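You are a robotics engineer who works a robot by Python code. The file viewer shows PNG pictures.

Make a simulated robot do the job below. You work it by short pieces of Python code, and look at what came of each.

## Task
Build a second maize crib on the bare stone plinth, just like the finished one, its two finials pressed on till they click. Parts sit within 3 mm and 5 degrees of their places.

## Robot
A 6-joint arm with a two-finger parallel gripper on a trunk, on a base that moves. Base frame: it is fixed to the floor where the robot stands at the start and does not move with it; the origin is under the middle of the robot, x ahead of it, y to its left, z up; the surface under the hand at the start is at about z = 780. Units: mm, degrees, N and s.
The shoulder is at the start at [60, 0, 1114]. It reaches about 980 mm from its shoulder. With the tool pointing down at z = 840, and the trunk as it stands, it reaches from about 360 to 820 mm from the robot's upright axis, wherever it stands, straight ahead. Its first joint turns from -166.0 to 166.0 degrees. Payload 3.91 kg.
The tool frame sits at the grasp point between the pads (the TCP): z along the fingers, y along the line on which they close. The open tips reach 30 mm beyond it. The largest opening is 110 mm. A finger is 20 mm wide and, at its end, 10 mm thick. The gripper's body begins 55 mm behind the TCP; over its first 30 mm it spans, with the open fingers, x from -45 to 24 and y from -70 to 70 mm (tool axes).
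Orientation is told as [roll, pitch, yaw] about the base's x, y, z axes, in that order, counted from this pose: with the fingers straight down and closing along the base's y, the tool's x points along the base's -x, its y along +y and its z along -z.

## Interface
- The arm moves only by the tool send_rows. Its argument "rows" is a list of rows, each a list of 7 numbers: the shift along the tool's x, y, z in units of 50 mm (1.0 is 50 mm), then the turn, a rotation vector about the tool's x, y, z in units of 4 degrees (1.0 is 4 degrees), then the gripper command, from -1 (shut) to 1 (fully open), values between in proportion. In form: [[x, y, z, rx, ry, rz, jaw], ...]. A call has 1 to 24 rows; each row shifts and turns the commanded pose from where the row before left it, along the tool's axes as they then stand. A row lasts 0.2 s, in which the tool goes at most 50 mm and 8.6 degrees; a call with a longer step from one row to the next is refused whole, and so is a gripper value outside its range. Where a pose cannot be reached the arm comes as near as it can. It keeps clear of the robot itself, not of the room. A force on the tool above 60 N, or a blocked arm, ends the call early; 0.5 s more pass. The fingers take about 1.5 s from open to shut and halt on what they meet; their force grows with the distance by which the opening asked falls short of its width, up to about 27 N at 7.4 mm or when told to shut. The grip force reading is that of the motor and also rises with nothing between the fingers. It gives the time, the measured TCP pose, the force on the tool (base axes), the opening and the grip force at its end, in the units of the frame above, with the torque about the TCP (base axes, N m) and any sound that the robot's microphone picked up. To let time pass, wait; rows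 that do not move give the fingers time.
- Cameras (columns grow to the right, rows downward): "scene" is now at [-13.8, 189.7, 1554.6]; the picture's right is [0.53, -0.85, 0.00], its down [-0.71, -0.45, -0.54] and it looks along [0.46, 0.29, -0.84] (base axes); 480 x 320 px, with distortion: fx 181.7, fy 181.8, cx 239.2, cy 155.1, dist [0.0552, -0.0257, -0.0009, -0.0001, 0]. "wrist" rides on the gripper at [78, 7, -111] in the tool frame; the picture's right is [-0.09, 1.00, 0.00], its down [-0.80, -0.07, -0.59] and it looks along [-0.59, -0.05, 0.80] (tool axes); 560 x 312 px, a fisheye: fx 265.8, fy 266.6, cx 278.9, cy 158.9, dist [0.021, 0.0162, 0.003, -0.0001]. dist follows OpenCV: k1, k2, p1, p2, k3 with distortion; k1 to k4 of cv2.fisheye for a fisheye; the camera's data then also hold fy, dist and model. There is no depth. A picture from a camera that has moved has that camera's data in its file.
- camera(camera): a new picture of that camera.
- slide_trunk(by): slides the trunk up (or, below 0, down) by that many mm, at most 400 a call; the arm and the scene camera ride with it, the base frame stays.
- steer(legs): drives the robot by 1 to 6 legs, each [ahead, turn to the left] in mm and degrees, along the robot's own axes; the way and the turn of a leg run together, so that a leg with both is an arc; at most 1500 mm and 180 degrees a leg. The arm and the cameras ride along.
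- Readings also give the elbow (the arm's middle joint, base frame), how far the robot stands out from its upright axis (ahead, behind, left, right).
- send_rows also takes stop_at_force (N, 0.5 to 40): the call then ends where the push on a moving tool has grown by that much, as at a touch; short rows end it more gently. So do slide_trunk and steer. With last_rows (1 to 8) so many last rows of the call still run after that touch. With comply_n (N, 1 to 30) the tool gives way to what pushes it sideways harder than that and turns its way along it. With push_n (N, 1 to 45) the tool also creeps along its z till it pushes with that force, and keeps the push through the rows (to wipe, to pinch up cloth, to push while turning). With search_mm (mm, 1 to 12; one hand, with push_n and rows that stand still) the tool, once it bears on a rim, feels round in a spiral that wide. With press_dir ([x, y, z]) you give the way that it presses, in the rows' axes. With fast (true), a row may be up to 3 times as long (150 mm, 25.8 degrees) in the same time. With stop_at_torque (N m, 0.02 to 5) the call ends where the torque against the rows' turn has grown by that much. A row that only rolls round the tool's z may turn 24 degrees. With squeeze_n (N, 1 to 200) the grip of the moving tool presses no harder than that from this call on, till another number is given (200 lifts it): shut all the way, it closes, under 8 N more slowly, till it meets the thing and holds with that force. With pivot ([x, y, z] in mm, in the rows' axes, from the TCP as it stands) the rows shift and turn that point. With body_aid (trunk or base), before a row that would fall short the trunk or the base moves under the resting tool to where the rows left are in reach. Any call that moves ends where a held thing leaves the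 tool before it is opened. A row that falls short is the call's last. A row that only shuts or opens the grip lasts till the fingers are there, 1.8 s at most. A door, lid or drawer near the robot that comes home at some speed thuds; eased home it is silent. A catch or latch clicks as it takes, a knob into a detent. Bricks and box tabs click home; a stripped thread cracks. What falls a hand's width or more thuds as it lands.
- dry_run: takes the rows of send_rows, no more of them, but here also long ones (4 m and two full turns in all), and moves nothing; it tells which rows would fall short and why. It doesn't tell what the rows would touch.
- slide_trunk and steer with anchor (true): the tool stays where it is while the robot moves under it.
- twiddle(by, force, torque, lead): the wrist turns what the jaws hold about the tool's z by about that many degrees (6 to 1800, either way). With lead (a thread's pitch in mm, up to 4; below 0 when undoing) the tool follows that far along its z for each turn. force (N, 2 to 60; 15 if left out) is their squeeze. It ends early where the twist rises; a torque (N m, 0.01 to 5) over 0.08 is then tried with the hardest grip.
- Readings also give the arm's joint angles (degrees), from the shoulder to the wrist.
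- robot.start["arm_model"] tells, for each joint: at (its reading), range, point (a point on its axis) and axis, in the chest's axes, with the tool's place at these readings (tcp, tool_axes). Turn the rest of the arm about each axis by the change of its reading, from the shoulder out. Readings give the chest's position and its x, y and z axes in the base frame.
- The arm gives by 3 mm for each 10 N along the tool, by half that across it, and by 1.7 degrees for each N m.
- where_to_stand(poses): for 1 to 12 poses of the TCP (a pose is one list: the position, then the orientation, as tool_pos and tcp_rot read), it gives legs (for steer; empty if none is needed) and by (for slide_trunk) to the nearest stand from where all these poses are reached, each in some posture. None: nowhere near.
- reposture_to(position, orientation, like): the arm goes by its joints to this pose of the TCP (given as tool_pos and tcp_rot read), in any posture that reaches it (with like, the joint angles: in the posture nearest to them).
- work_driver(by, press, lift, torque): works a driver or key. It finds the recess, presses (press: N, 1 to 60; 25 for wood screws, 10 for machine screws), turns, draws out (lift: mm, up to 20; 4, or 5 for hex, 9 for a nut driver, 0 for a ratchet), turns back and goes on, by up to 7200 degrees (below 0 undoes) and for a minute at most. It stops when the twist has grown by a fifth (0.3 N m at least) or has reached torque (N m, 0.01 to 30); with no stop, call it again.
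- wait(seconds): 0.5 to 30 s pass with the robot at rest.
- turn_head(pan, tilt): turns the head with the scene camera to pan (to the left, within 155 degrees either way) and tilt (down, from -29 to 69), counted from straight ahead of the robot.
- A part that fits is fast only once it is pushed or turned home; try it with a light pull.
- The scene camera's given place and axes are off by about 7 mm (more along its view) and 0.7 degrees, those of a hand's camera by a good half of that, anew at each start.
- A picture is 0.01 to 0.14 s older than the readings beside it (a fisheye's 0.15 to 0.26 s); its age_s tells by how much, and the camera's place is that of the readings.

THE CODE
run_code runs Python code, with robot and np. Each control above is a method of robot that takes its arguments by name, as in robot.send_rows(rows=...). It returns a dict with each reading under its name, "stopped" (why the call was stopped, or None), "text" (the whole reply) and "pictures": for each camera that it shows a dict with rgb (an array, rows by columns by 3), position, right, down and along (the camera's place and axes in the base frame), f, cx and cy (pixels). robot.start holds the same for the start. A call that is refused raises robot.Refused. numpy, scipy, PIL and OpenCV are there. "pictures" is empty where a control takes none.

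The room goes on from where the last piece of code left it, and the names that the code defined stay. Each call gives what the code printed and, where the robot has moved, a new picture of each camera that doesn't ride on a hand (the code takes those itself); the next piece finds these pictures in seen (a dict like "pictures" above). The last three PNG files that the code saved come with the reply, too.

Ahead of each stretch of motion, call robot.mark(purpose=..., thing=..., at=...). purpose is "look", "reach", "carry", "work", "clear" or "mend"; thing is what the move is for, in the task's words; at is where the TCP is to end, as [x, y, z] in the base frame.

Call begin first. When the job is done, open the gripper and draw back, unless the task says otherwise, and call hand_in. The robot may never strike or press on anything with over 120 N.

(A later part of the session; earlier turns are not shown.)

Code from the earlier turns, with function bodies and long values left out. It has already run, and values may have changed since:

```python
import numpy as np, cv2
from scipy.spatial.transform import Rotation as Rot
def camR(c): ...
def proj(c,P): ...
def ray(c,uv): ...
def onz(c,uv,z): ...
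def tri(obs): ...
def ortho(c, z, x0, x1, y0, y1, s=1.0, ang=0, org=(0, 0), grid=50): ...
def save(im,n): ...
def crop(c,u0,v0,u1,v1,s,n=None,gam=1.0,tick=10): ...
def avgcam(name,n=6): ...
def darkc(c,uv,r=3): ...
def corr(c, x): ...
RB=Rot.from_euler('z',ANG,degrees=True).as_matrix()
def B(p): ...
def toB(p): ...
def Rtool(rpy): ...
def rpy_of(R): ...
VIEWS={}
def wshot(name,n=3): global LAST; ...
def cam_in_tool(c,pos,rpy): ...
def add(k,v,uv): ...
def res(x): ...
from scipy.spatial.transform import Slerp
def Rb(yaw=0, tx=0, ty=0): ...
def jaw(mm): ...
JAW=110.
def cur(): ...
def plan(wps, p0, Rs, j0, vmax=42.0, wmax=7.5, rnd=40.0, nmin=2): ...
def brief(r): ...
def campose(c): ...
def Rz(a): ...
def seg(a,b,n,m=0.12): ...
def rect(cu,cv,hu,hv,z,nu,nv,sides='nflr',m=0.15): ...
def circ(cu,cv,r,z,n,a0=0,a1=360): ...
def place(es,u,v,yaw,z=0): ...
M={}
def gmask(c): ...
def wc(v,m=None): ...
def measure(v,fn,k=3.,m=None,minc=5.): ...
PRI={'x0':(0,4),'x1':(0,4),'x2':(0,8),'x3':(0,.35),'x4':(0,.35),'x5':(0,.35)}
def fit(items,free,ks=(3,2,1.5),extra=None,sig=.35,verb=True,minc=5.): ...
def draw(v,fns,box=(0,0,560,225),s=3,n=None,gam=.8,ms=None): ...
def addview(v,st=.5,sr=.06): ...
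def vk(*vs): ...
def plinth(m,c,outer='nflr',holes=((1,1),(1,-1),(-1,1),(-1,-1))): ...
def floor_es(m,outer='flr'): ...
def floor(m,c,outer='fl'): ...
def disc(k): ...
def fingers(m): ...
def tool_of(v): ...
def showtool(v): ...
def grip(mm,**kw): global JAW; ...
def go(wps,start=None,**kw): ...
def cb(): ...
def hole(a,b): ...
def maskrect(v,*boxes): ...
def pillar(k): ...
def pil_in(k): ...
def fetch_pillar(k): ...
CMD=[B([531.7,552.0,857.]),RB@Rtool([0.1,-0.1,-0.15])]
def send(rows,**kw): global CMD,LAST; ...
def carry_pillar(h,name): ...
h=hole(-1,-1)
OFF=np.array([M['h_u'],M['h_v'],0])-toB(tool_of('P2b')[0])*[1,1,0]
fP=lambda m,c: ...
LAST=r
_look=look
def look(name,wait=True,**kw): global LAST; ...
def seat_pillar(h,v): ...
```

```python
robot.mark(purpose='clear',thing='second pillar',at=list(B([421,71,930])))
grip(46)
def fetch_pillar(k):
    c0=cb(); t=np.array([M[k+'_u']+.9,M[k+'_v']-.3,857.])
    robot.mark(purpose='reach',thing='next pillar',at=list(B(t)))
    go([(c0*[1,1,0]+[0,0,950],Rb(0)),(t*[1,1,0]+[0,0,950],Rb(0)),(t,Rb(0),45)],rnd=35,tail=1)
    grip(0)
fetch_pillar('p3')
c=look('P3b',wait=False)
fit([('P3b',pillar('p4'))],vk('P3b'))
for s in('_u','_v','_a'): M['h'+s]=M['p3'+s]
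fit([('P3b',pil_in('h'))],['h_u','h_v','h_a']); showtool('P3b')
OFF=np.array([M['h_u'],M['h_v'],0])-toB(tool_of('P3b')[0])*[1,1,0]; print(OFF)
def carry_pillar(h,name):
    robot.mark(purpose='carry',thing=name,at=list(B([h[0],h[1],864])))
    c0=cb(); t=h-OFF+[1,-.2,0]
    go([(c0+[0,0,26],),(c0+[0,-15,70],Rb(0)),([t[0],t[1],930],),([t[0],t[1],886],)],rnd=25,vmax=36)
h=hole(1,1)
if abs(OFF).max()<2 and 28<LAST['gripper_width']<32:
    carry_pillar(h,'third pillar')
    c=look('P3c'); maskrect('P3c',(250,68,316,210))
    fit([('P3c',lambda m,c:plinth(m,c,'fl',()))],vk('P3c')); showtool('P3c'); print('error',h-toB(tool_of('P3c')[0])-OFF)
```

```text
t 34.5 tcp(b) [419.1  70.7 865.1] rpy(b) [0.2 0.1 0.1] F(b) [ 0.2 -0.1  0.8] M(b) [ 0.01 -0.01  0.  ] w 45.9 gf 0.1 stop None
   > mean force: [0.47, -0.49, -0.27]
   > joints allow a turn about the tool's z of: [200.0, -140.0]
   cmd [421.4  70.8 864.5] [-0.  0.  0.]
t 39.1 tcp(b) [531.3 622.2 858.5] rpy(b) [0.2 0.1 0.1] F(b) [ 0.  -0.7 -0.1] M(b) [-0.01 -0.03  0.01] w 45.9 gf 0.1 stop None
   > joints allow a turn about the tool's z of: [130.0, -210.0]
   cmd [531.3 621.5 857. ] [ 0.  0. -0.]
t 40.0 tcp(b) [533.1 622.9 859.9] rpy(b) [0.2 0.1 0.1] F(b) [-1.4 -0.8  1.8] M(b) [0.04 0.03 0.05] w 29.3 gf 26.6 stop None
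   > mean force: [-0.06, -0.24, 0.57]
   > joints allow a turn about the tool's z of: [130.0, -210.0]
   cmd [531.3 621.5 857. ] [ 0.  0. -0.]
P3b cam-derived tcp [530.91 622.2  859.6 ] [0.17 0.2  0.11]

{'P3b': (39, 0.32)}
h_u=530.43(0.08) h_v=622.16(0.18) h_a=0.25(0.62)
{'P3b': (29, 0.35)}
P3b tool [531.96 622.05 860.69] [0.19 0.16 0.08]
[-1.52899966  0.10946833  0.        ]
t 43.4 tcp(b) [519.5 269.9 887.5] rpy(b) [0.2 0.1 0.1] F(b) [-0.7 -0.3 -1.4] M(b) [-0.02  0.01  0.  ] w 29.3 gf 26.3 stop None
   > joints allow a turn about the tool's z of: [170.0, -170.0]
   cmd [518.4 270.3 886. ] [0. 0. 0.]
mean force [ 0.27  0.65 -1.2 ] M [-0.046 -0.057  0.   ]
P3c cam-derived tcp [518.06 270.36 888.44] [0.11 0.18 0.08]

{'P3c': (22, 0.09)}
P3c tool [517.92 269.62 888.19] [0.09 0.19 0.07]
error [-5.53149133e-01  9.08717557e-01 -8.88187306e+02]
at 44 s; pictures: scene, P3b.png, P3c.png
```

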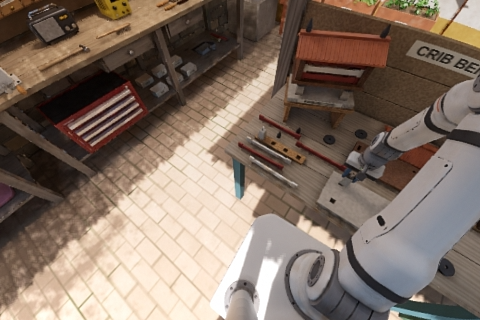

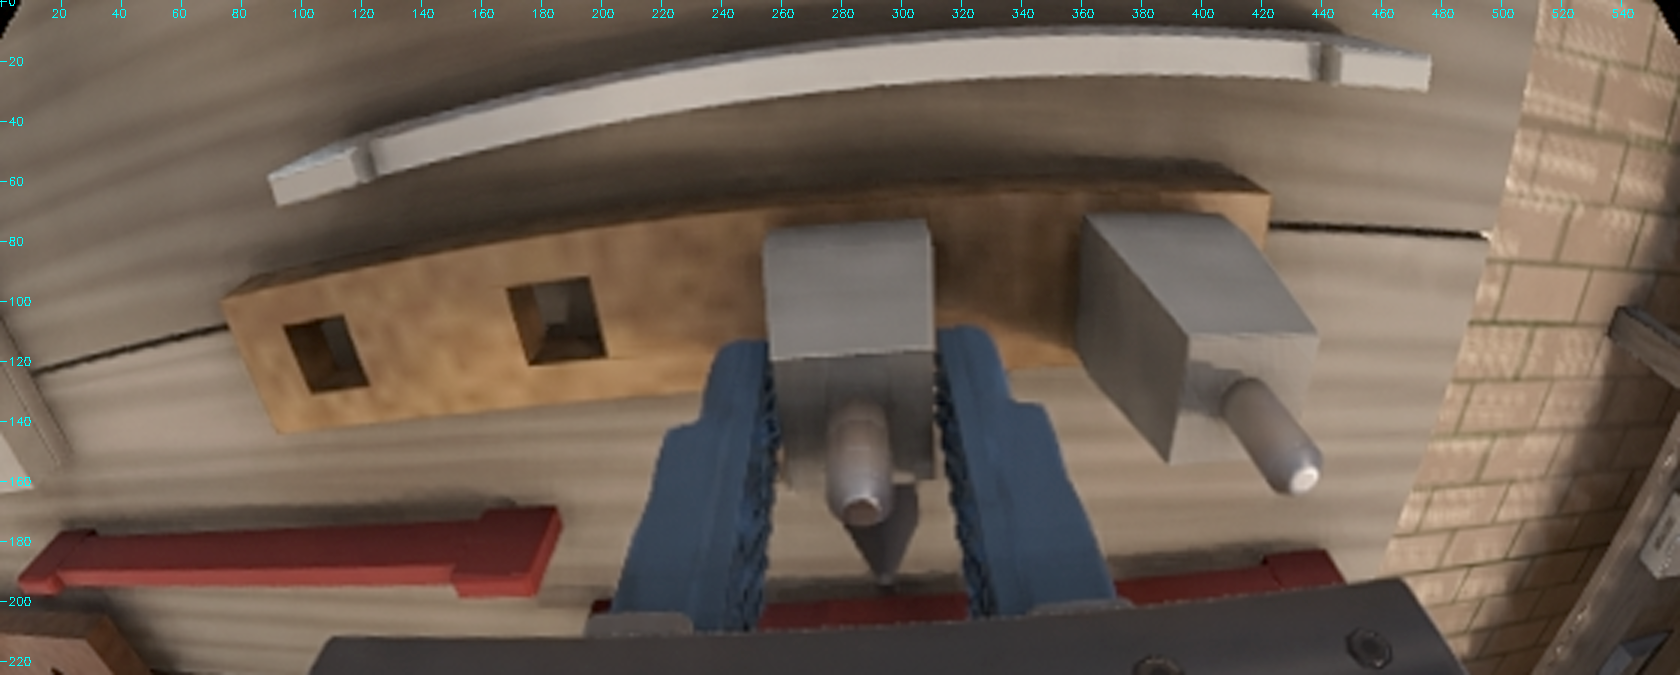

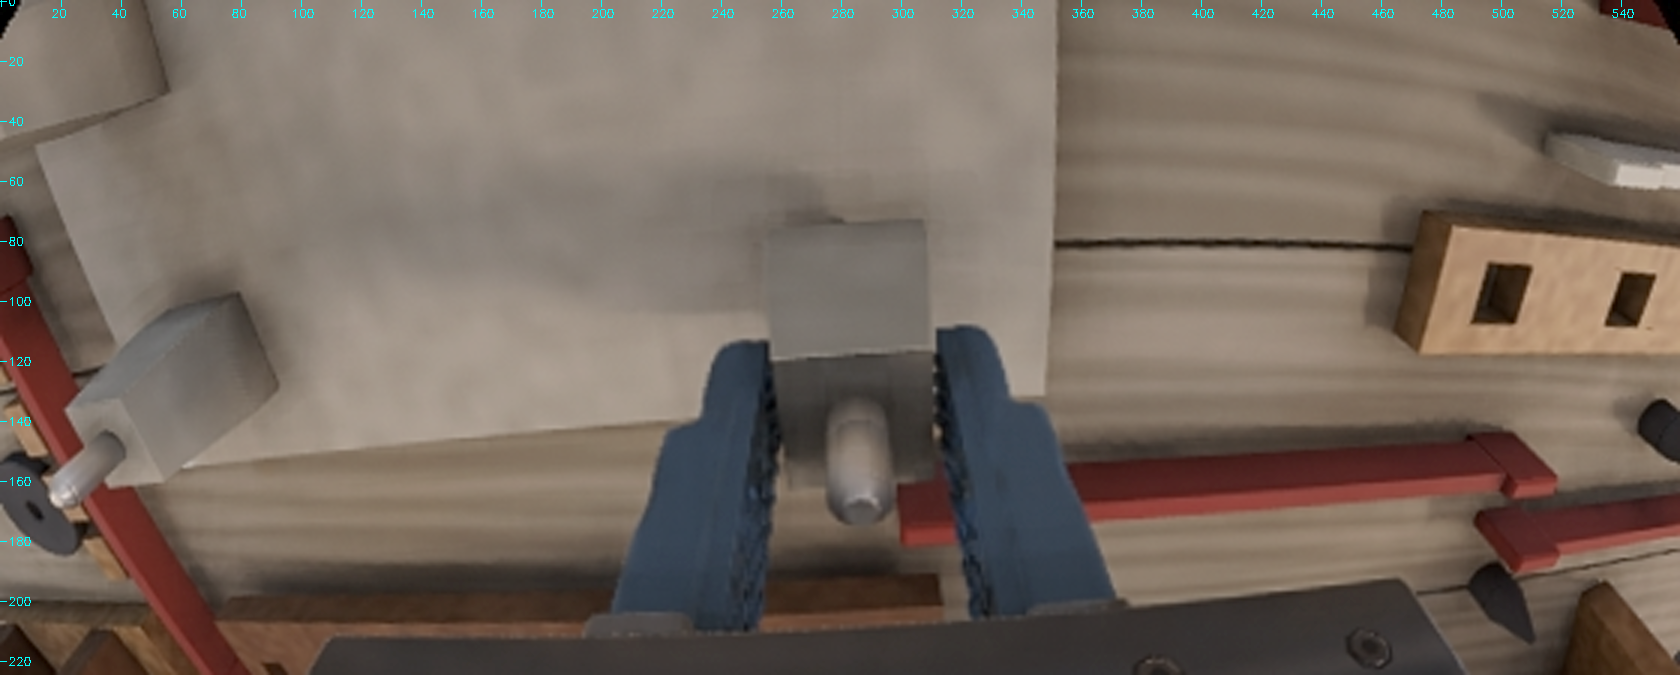

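```python
c0=cb()
r=go([(c0+[-.5,.6,-4],),([c0[0]-.5,c0[1]+.6,863],)],vmax=5,rnd=2,stop_at_force=8)
z=toB(r['tool_pos'])[2]
if z<870.5:
    robot.mark(purpose='clear',thing='third pillar',at=list(B([518,271,930])))
    grip(46)
    fetch_pillar('p4')
    c=look('P4b',wait=False)
```

```text
t 46.0 tcp(b) [517.1 271.2 867.5] rpy(b) [0.2 0.  0.1] F(b) [ 2.  -1.1  0. ] M(b) [ 0.   -0.14  0.02] w 29.3 gf 27.1 stop stopped in row 7: the force on the tool changed by as much as was asked; the commanded pose now lies on the row's line, as far along as the tool got
   > joints allow a turn about the tool's z of: [170.0, -170.0]
   > stopped in row 7: the force on the tool changed by as much as was asked; the commanded pose now lies on the row's line, as far along as the tool got
   cmd [517.9 270.9 867.5] [0. 0. 0.]
t 46.8 tcp(b) [515.7 272.  867.1] rpy(b) [0.1 0.  0.1] F(b) [ 0.2 -1.1  0.1] M(b) [-0.04 -0.01 -0.02] w 46.5 gf 0.0 stop None
   > mean force: [0.79, 0.04, 0.23]
   > joints allow a turn about the tool's z of: [170.0, -170.0]
   cmd [517.9 270.9 867.5] [0. 0. 0.]
t 50.4 tcp(b) [529.7 695.3 856. ] rpy(b) [0.4 0.  0.1] F(b) [-0.1  0.5 -0.2] M(b) [-0.    0.02 -0.01] w 45.2 gf 0.0 stop None
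   > joints allow a turn about the tool's z of: [120.0, -210.0]
   cmd [531.2 691.5 857. ] [0. 0. 0.]
t 51.2 tcp(b) [529.9 693.9 859.5] rpy(b) [0.3 0.1 0.1] F(b) [-0.5 -2.1  3.1] M(b) [-0.07  0.01 -0.02] w 30.2 gf 27.1 stop None
   > mean force: [0.15, -1.15, 1.5]
   > joints allow a turn about the tool's z of: [120.0, -210.0]
   cmd [531.2 691.5 857. ] [0. 0. 0.]
P4b cam-derived tcp [531.19 694.47 857.11] [0.13 0.12 0.15]
at 51 s; pictures: scene, P4b.png
```

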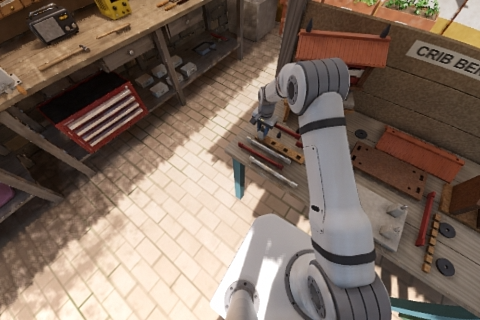

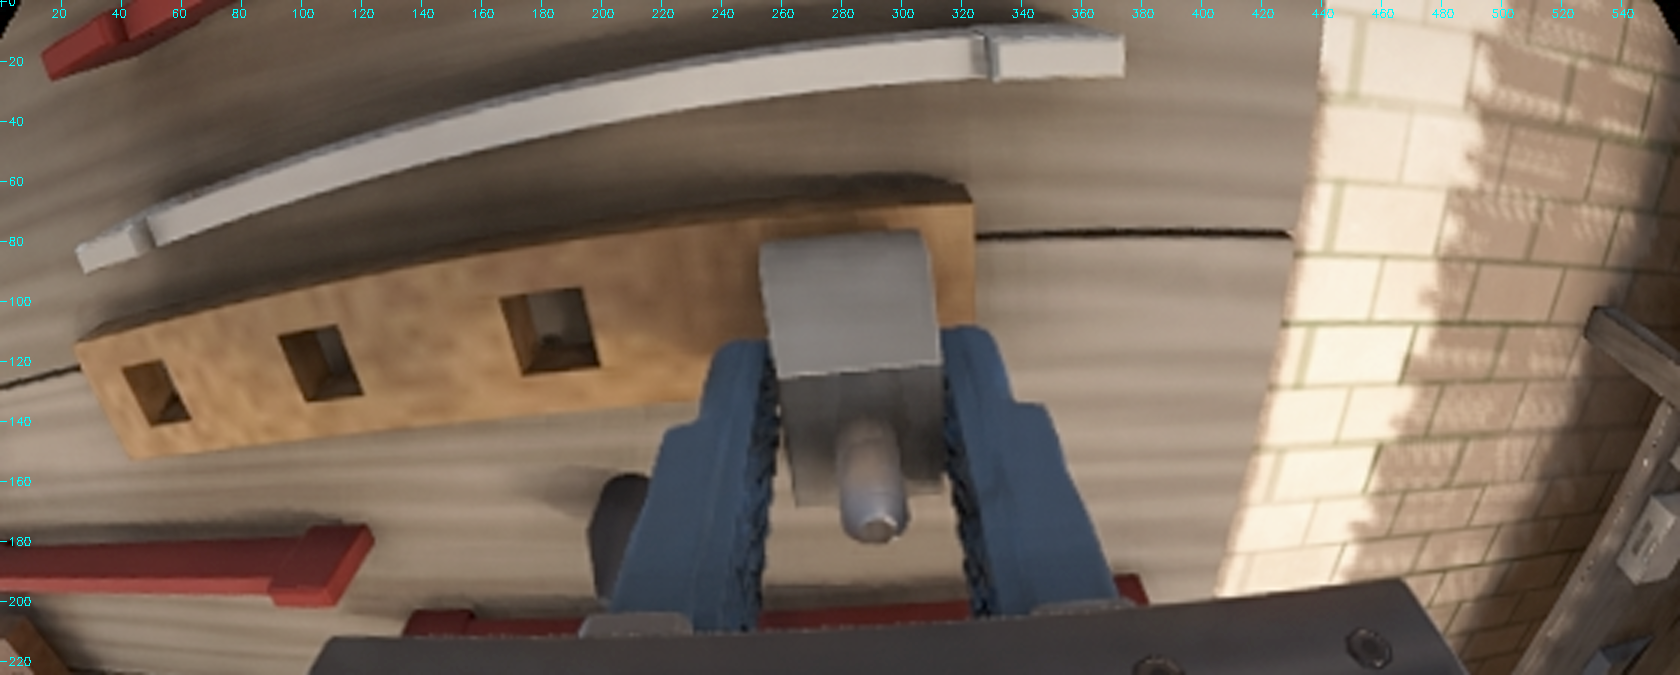

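```python
def cyl_sil(c,R,o,r,z0,z1,n=5):
    p=R.T@(toB(c['position'])-o); a=np.arctan2(p[1],p[0]); d=np.arccos(min(1,r/np.hypot(p[0],p[1])))
    return [seg([r*np.cos(a+q*d),r*np.sin(a+q*d),z0],[r*np.cos(a+q*d),r*np.sin(a+q*d),z1],n) for q in(1,-1)]
def pose6(m,k):
    return Rot.from_euler('xyz',[m.get(k+'_rx',0),m.get(k+'_ry',0),m[k+'_a']],degrees=True).as_matrix(),np.array([m[k+'_u'],m[k+'_v'],m[k+'_z']])
def put(es,R,o): return np.concatenate([e[0] for e in es])@R.T+o,np.concatenate([e[1] for e in es])@R.T
M.update(pin_r=4.6,pin_h=24,pin_t=2.4)
def pin(k):
    def fn(m,c):
        o=np.array([m[k+'_u'],m[k+'_v'],m['p_zt']+m.get(k+'_dz',0)]); R=np.eye(3)
        return put(cyl_sil(c,R,o,m['pin_r'],2,m['pin_h']-6)+circ(0,0,m['pin_t'],m['pin_h'],10),R,o)
    return fn
fit([(v,pin(p)) for v,p in[('P1b','p2'),('P1b','p3'),('P2b','p3'),('P2b','p4'),('P3b','p4'),('P1a','p2'),('P1a','p3')]],['pin_r','pin_h','pin_t'],ks=(3,1.5))
def pil6(k):
    def fn(m,c):
        t,b=m['p_t'],m['p_b']; zb=m['p_zb']-m['p_zt']; zk=m['p_zk']-m['p_zt']; R,o=pose6(m,k)
        es=rect(0,0,t,t,0,5,7,'n')+[seg([t,-t*.85,0],[t,-t*.55,0],2),seg([t,t*.85,0],[t,t*.55,0],2)]+rect(0,0,b,b,zb,5,7,'n')
        es+=[seg([-(t+b)/2,q*(t+b)/2,zk/2],[-b,q*b,zk],6) for q in (1,-1)]+cyl_sil(c,R,o,m['pin_r'],8,m['pin_h']-4)+circ(0,0,m['pin_t'],m['pin_h'],10)
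        return put(es,R,o)
    return fn
def inhand(v,k):
    p,R=tool_of(v); Ro,o=pose6(M,k); return R.T@(B(o)-p),R.T@RB@Ro
K6=lambda k:[k+s for s in('_u','_v','_z','_rx','_ry','_a')]
for v,rx in(('P1b',0),('P2b',0),('P3b',0),('P4b',-3)):
    p=toB(tool_of(v)[0]); M.update(g_u=p[0]-.5,g_v=p[1]+(1 if rx else 0),g_z=849,g_rx=rx,g_ry=0,g_a=0); PRI['g_z']=(849,.7)
    fit([(v,pil6('g'))],K6('g'),ks=(3,2,1.5),minc=3); o,Rr=inhand(v,'g')
    print(v,'top in tool',o.round(2),'tenon tip in tool',(o+Rr@[0,0,-68]).round(2))
draw('P4b',[pil6('g')],(230,60,340,195),7,'c1.png')
```

```text
pin_r=4.99(0.03) pin_h=24.05(0.04) pin_t=2.36(0.04)
{'P1b': (39, 0.23), 'P2b': (40, 0.16), 'P3b': (20, 0.16), 'P1a': (40, 0.17)}
g_u=530.62(0.21) g_v=481.10(0.08) g_z=849.28(0.33) g_rx=0.28(0.21) g_ry=0.72(0.16) g_a=0.36(0.52)
{'P1b': (45, 0.35)}
P1b top in tool [ 1.24 -0.03  7.95] tenon tip in tool [ 1.92  0.36 75.94]
g_u=530.46(0.23) g_v=552.44(0.09) g_z=849.45(0.37) g_rx=0.21(0.27) g_ry=0.54(0.20) g_a=-0.21(0.76)
{'P2b': (46, 0.26)}
P2b top in tool [0.38 0.1  7.85] tenon tip in tool [ 1.29  0.18 75.84]
g_u=530.17(0.21) g_v=622.06(0.07) g_z=849.30(0.35) g_rx=-0.26(0.22) g_ry=0.77(0.17) g_a=-0.53(0.57)
{'P3b': (46, 0.24)}
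P3b top in tool [ 1.75 -0.03 11.39] tenon tip in tool [ 2.49 -0.55 79.39]
g_u=530.70(0.20) g_v=695.77(0.07) g_z=848.89(0.31) g_rx=-2.54(0.22) g_ry=0.55(0.17) g_a=0.73(0.58)
{'P4b': (49, 0.2)}
P4b top in tool [0.47 1.28 8.22] tenon tip in tool [ 0.95 -1.9  76.15]
at 51 s; pictures: c1.png
```

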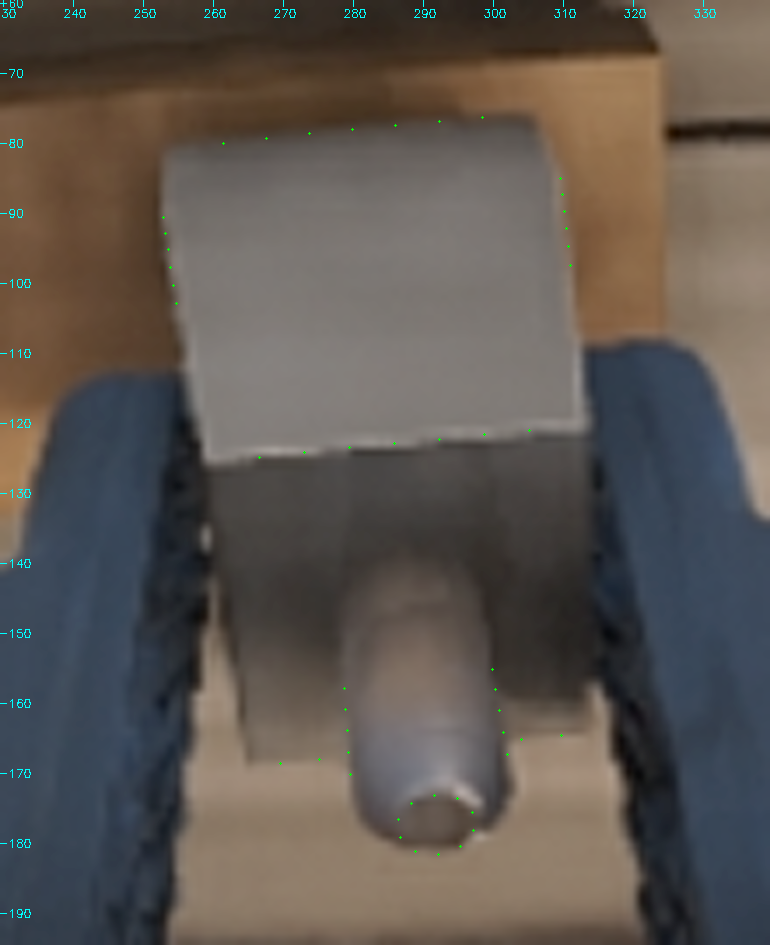

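```python
def plan(wps,p0,Rs,j0,vmax=46.,wmax=8.2,rnd=40.,nmin=2,ease=.36,vend=4.):
    P=[np.array(p0,float)]+[np.array(w[0],float) for w in wps]
    Rr=[Rs]; J=[j0]
    for w in wps:
        Rr.append(w[1] if len(w)>1 and w[1] is not None else Rr[-1]); J.append(w[2] if len(w)>2 and w[2] is not None else J[-1])
    rr=Rot.from_matrix(np.array(Rr))
    L=[max(np.linalg.norm(P[i+1]-P[i]),np.degrees((rr[i].inv()*rr[i+1]).magnitude())*vmax/wmax,1e-3) for i in range(len(P)-1)]
    S=np.r_[0,np.cumsum(L)]; sl=Slerp(S,rr); P=np.array(P)
    def lin(s): return np.array([np.interp(s,S,P[:,k]) for k in range(3)])
    def pos(s):
        for i in range(1,len(S)-1):
            q=min(rnd,L[i-1]*.45,L[i]*.45)
            if abs(s-S[i])<q:
                t=(s-S[i]+q)/(2*q); return (1-t)**2*lin(S[i]-q)+2*t*(1-t)*P[i]+t*t*lin(S[i]+q)
        return lin(s)
    st=[]; rem=S[-1]
    while rem>1e-6:
        d=min(vmax,max(vend,ease*rem),vmax*[.3,.65,1][min(len(st),2)] if vmax>10 else vmax); st.append(d); rem-=d
    st=np.array(st)*S[-1]/sum(st)
    ss=np.minimum(np.cumsum(st),S[-1]); rows=[]; p,R=P[0],Rs
    for s in ss:
        q=pos(s); Q=sl([s]).as_matrix()[0]
        rows.append([*(R.T@(q-p)/50),*(np.degrees(Rot.from_matrix(R.T@Q).as_rotvec())/4),jaw(np.interp(s,S,J))]); p,R=q,Q
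    return [[float(a) for a in r_] for r_ in rows],J[-1]
def go(wps,vmax=46.,rnd=40.,dry=False,start=None,tail=0,ease=.36,vend=4.,wmax=8.2,**kw):
    global JAW
    p0,Rs=start if start is not None else CMD
    W=[(B(w[0]),)+tuple(w[1:]) for w in wps]
    if dry:
        v=vmax
        while True:
            rows,j=plan(W,p0,Rs,JAW,vmax=v,rnd=rnd,ease=1,wmax=wmax*v/vmax)
            if len(rows)<=24: break
            v*=1.2
        print(robot.dry_run(rows=rows)['text']); return
    rows,j=plan(W,p0,Rs,JAW,vmax=vmax,rnd=rnd,ease=ease,vend=vend,wmax=wmax)
    rows+= [[0,0,0,0,0,0,rows[-1][6]]]*tail
    print('rows',len(rows)); JAW=j; return send(rows,**kw)
def tool_for(ih,o,Ro=np.eye(3)):
    R=RB@Ro@ih[1].T; return toB(B(o)-R@ih[0]),R
M['g_ry']=0; ih=inhand('P4b','g'); M['g_a']=rpy_of(RB.T@tool_of('P4b')[1])[2]; ih=inhand('P4b','g')
h=hole(-1,1); t,Rt=tool_for(ih,h+[0,0,856.3]); print(t,rpy_of(RB.T@Rt))
robot.mark(purpose='carry',thing='fourth pillar',at=list(B(t)))
c0=cb(); t1=t+[1,0,0]
go([(c0+[0,0,26],),(c0+[-10,-15,70],),([t1[0],t1[1],930],Rt),([t1[0],t1[1],886],)],rnd=25)
c=look('P4c'); maskrect('P4c',(250,68,316,210))
fit([('P4c',lambda m,c:plinth(m,c,'nl',()))],vk('P4c')); showtool('P4c')
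p,R=tool_of('P4c'); o=toB(p+R@ih[0]); M.update(g_u=o[0],g_v=o[1],g_z=o[2],g_rx=0,g_ry=.5,g_a=0); PRI['g_z']=(o[2],.7)
VIEWS['P4c']['mask']=gmask(VIEWS['P4c'])
fit([('P4c',pil6('g'))],K6('g'),ks=(3,2,1.5),minc=3); print(h)
```

```text
[420.41375234 268.8564087  864.452297  ] [2.6715957  0.12335448 0.00547167]
rows 19
t 55.3 tcp(b) [421.8 268.1 886.4] rpy(b) [ 2.5  0.3 -0. ] F(b) [-0.6  0.7 -1.5] M(b) [-0.01  0.   -0.02] w 30.2 gf 27.4 stop None
   > joints allow a turn about the tool's z of: [190.0, -160.0]
   cmd [421.4 268.9 886. ] [2.67 0.12 0.01]
mean force [-0.49 -0.66 -1.3 ] M [0.034 0.029 0.   ]
P4c cam-derived tcp [420.54 268.24 886.15] [2.59 0.28 0.12]

{'P4c': (29, 0.08)}
P4c tool [421.02 268.47 886.31] [2.6  0.26 0.08]
g_u=420.95(0.24) g_v=269.90(0.08) g_z=877.49(0.40) g_rx=-1.20(0.27) g_ry=1.11(0.17) g_a=-0.77(0.61)
{'P4c': (42, 0.2)}
[419.92275961 270.51578683   0.        ]
at 56 s; pictures: scene, P4c.png
```

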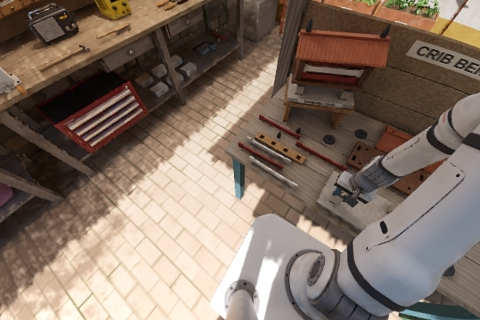

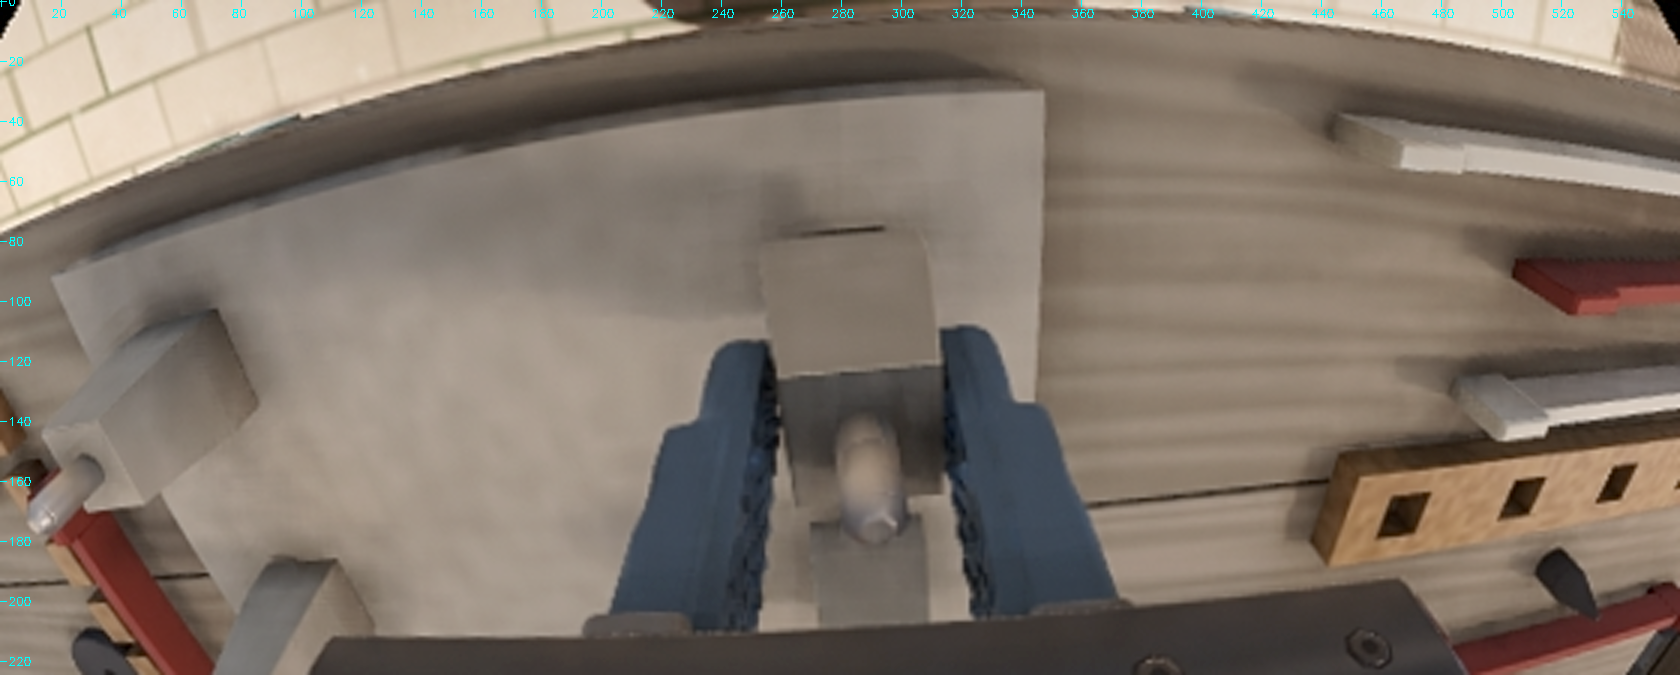

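```python
c0=cb()
r=go([(c0+[-.6,.7,-4],),([c0[0]-.6,c0[1]+.7,860.5],)],vmax=5,rnd=2,stop_at_force=8)
c=look('P4d')
```

```text
rows 6
t 57.7 tcp(b) [420.  271.9 864.7] rpy(b) [2.4 0.1 0.2] F(b) [ 1.2 -3.2  0.9] M(b) [-0.17 -0.07 -0.03] w 30.2 gf 26.6 stop stopped in row 6: the force on the tool changed by as much as was asked; the commanded pose now lies on the row's line, as far along as the tool got
   > joints allow a turn about the tool's z of: [190.0, -150.0]
   > stopped in row 6: the force on the tool changed by as much as was asked; the commanded pose now lies on the row's line, as far along as the tool got
   cmd [420.8 269.6 864.7] [2.67 0.12 0.01]
mean force [ 1.74 -2.57 -0.4 ] M [-0.073 -0.121  0.   ]
P4d cam-derived tcp [418.96 271.08 865.2 ] [2.31 0.03 0.13]
at 58 s; pictures: scene, P4d.png
```

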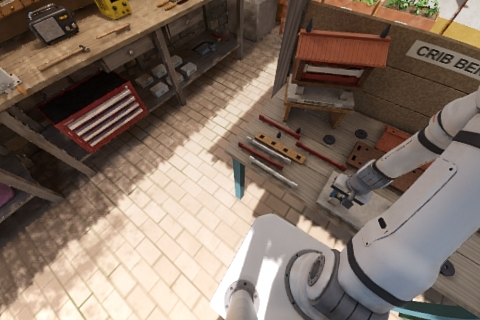

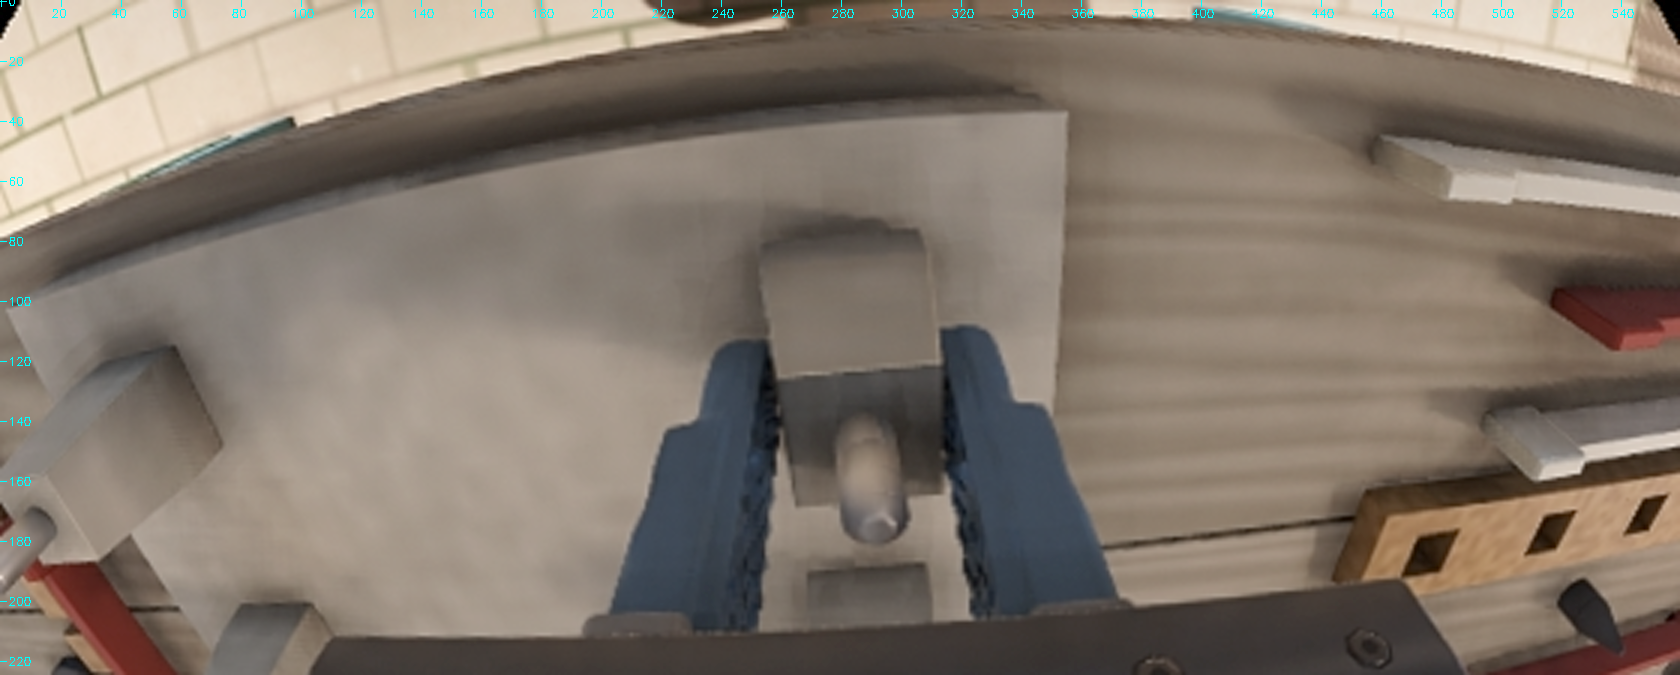

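```python
robot.mark(purpose='clear',thing='fourth pillar',at=list(B([420,270,935])))
grip(46)
robot.mark(purpose='reach',thing='first disc',at=list(B([439.4,-142,811])))
c0=cb()
go([([c0[0],c0[1],945],Rb(0)),([440,-120,945],Rb(72),76),([440.2,-142,875],Rb(75))],rnd=35)
c=look('D2a')
fit([('D2a',disc('d2')),('D2a',disc('d1')),('D2a',lambda m,c:plinth(m,c,'nr',()))],vk('D2a'),ks=(4,2,1.5)); showtool('D2a')
print([round(M[k],2) for k in vk('D2a')])
```

```text
t 59.2 tcp(b) [420.4 271.5 864.4] rpy(b) [2.7 0.3 0.2] F(b) [ 0.5  0.7 -0.6] M(b) [-0.02  0.01  0.  ] w 45.8 gf 0.0 stop None
   > mean force: [1.23, -1.11, 0.68]
   > joints allow a turn about the tool's z of: [190.0, -150.0]
   cmd [420.8 269.6 864.7] [2.67 0.12 0.01]
rows 19
t 63.5 tcp(b) [ 438.5 -141.6  875.6] rpy(b) [-0.1 -0.4 75. ] F(b) [-0.1 -0.8 -0.6] M(b) [-0.01  0.   -0.01] w 76.0 gf 0.1 stop None
   > joints allow a turn about the tool's z of: [290.0, -50.0]
   cmd [ 440.2 -142.   875. ] [ 0.  0. 75.]
mean force [1.16 0.7  0.1 ] M [0.026 0.011 0.01 ]
D2a cam-derived tcp [ 440.51 -140.54  874.63] [-0.17 -0.3  74.97]

{'D2a': (58, 0.12)}
D2a tool [ 439.06 -142.43  874.21] [-0.12 -0.22 74.9 ]
[np.float64(0.76), np.float64(-1.9), np.float64(-1.01), np.float64(0.08), np.float64(-0.01), np.float64(0.08)]
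at 64 s; pictures: scene, D2a.png
```

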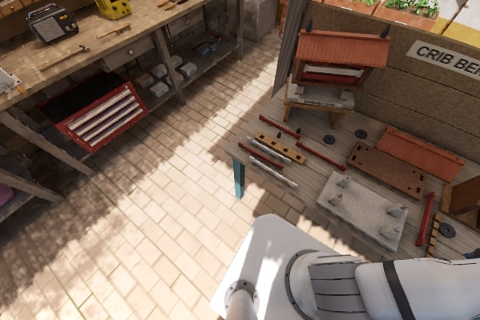

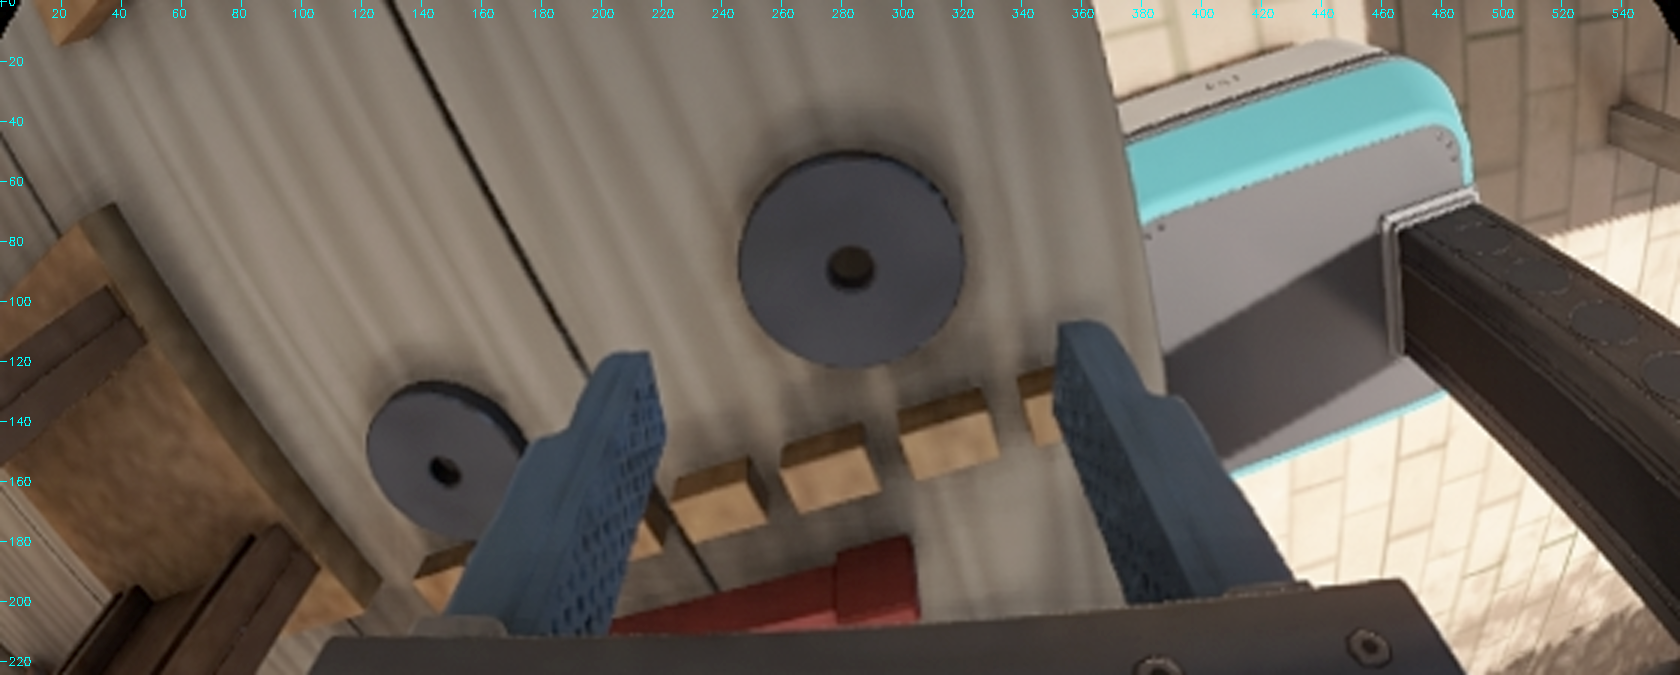

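```python
go([([440.4,-141.7,811],Rb(75),72)],vmax=25,vend=3)
grip(0)
c=look('D2b',wait=False)
def disc_in(k):
    def fn(m,c):
        R,o=pose6(m,k); p=R.T@(toB(c['position'])-o); a=np.degrees(np.arctan2(-p[1],-p[0]))
        return put(circ(0,0,m['d_r'],0,14,a-50,a+50)+circ(0,0,m['d_r'],-m['d_t'],14,a+130,a+230)+circ(0,0,m['d_h'],0,14),R,o)
    return fn
fit([('D2b',disc('d1'))],vk('D2b'),ks=(4,2,1.5)); showtool('D2b')
M.update(g_u=M['d2_u'],g_v=M['d2_v'],g_z=M['d_z'],g_rx=0,g_ry=0,g_a=0); PRI.pop('g_z',0)
fit([('D2b',disc_in('g'))],['g_u','g_v','g_z'],ks=(4,2,1.5)); print(inhand('D2b','g')[0])
```

```text
rows 9
t 66.3 tcp(b) [ 437.9 -139.8  810.4] rpy(b) [ 0.  -0.4 74.9] F(b) [-0.1  0.2  0.6] M(b) [0.   0.01 0.01] w 72.7 gf 0.0 stop None
   > joints allow a turn about the tool's z of: [290.0, -50.0]
   cmd [ 440.4 -141.7  811. ] [ 0.  0. 75.]
t 67.7 tcp(b) [ 438.2 -139.9  810.3] rpy(b) [ 0.  -0.4 75. ] F(b) [-0.1 -0.2  0.6] M(b) [-0.02  0.01 -0.05] w 0.2 gf 15.2 stop None
   > mean force: [0.02, -0.14, 0.63]
   > joints allow a turn about the tool's z of: [290.0, -50.0]
   cmd [ 440.4 -141.7  811. ] [ 0.  0. 75.]
D2b cam-derived tcp [ 438.36 -138.97  809.53] [-1.000e-02 -3.800e-01  7.501e+01]

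{'D2b': (19, 0.16)}
D2b tool [ 439.23 -141.69  809.52] [-5.000e-02 -3.300e-01  7.492e+01]
g_u=439.58(138.91) g_v=-141.93(182.05) g_z=787.05(166.02)
{'D2b': (1, 0.0)}
[ 0.26939808 -0.38102428 22.4709891 ]
at 68 s; pictures: scene, D2b.png
```

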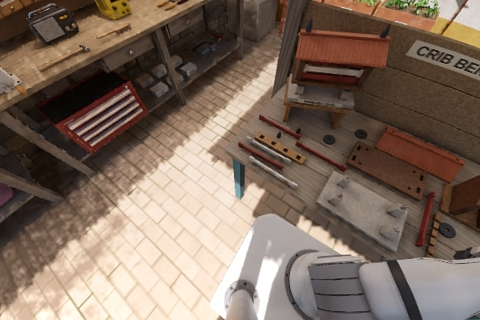

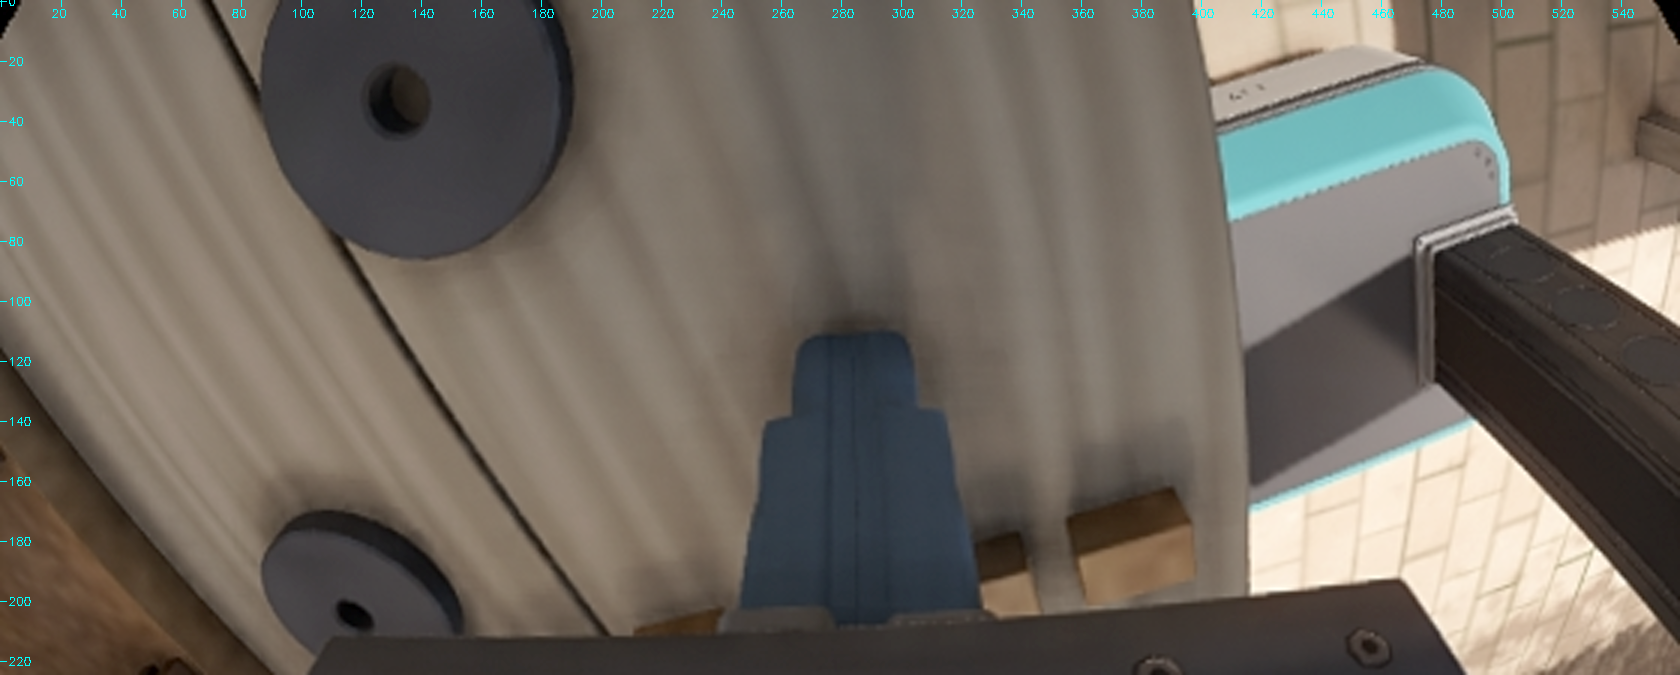

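```python
robot.mark(purpose='mend',thing='first disc',at=list(B([440,-142,806])))
w=wc('D2b'); print('disc now at',toB(onz(w,(132.5,32.5),787)))
c0=cb()
r=go([(c0+[0,0,-12],)],vmax=1.5,vend=1.5,stop_at_force=3)
c=look('D2t',show=False)
fit([('D2t',disc('d1'))],vk('D2t'),ks=(4,2,1.5)); showtool('D2t')
```

```text
disc now at [ 490.22229874 -222.06938799  787.        ]
rows 8
t 68.8 tcp(b) [ 438.3 -140.   810.3] rpy(b) [ 0.  -0.4 75. ] F(b) [ 0.5 -0.2  0.4] M(b) [-0.03  0.01 -0.01] w 0.2 gf 14.6 stop stopped in row 3: the force on the tool changed by as much as was asked; the commanded pose now lies on the row's line, as far along as the tool got
   > joints allow a turn about the tool's z of: [290.0, -50.0]
   > stopped in row 3: the force on the tool changed by as much as was asked; the commanded pose now lies on the row's line, as far along as the tool got
   cmd [ 440.4 -141.7  810.3] [ 0.  0. 75.]
mean force [-0.06  0.89  0.9 ] M [ 0.011 -0.026  0.04 ]
D2t cam-derived tcp [ 437.75 -138.59  809.38] [-5.000e-02 -2.800e-01  7.494e+01]

{'D2t': (19, 0.12)}
D2t tool [ 439.03 -141.45  809.64] [-0.1  -0.23 74.85]
at 69 s; pictures: scene
```

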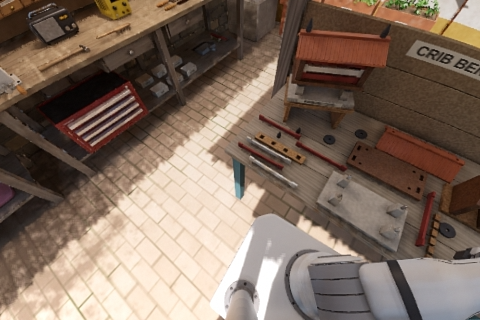

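```python
M.update(e2_u=490.2,e2_v=-222.1)
fit([('D2t',disc('e2'))],['e2_u','e2_v'],ks=(4,2,1.5))
t=np.array([M['e2_u']+1.3,M['e2_v']-.2,811.3])
robot.mark(purpose='mend',thing='first disc',at=list(B(t)))
c0=cb()
go([(c0+[0,0,35],None,25),(t+[0,0,45],None,76),(t,None,72)],vmax=22,vend=3,rnd=18)
c=look('D2c')
fit([('D2c',disc('e2'))],vk('D2c'),ks=(4,2,1.5)); showtool('D2c')
```

```text
e2_u=490.31(0.07) e2_v=-221.96(0.08)
{'D2t': (25, 0.17)}
rows 14
t 72.6 tcp(b) [ 492.  -220.9  808.9] rpy(b) [-0.1 -0.4 75. ] F(b) [ 0.5 -0.9 -0.4] M(b) [-0.01  0.01 -0.02] w 72.1 gf 0.0 stop None
   > joints allow a turn about the tool's z of: [290.0, -40.0]
   cmd [ 491.6 -222.2  811.3] [ 0.  0. 75.]
mean force [ 0.25  0.33 -0.2 ] M [-0.028  0.012 -0.01 ]
D2c cam-derived tcp [ 491.15 -220.52  809.74] [-6.00e-02 -3.10e-01  7.49e+01]

{'D2c': (35, 0.15)}
D2c tool [ 490.18 -222.24  810.  ] [-6.000e-02 -2.800e-01  7.491e+01]
at 73 s; pictures: scene, D2c.png
```

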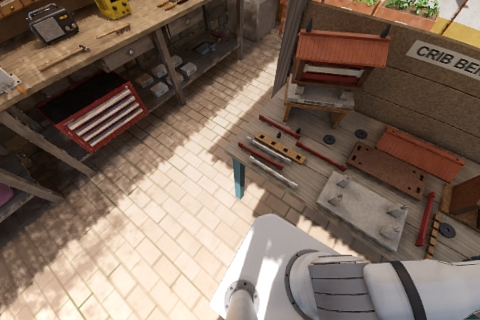

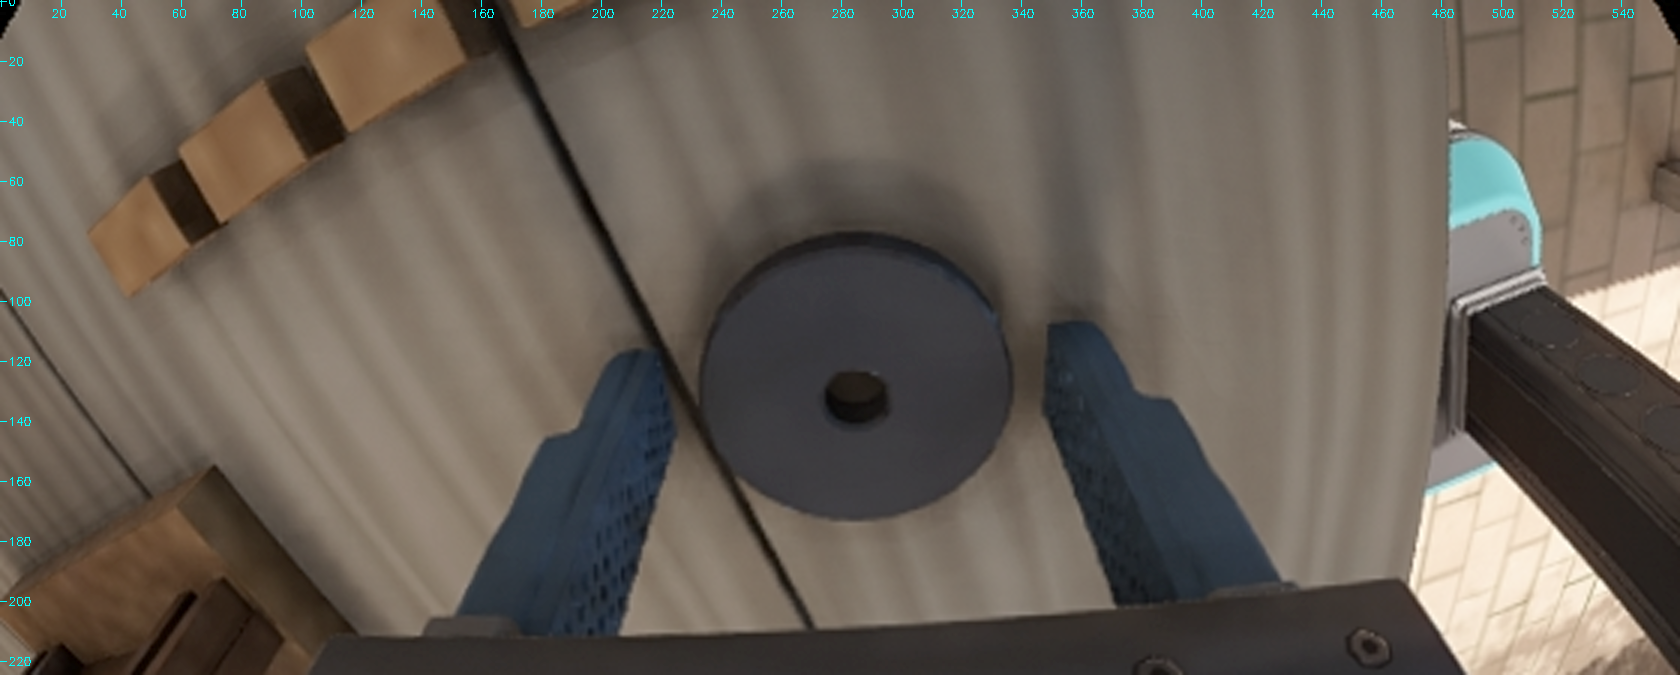

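```python
grip(53,squeeze_n=7)
c=look('D2d')
```

```text
t 74.7 tcp(b) [ 490.3 -222.7  809.5] rpy(b) [ 0.  -0.4 75. ] F(b) [0.2 0.1 0.8] M(b) [0.   0.01 0.  ] w 57.8 gf 7.2 stop None
   > mean force: [-0.05, 0.1, 0.41]
   > joints allow a turn about the tool's z of: [290.0, -40.0]
   cmd [ 491.6 -222.2  811.3] [ 0.  0. 75.]
mean force [-0.57  0.46  0.7 ] M [-0.005  0.013  0.03 ]
D2d cam-derived tcp [ 490.93 -221.4   811.19] [ 0.08 -0.22 75.05]
at 75 s; pictures: scene, D2d.png
```

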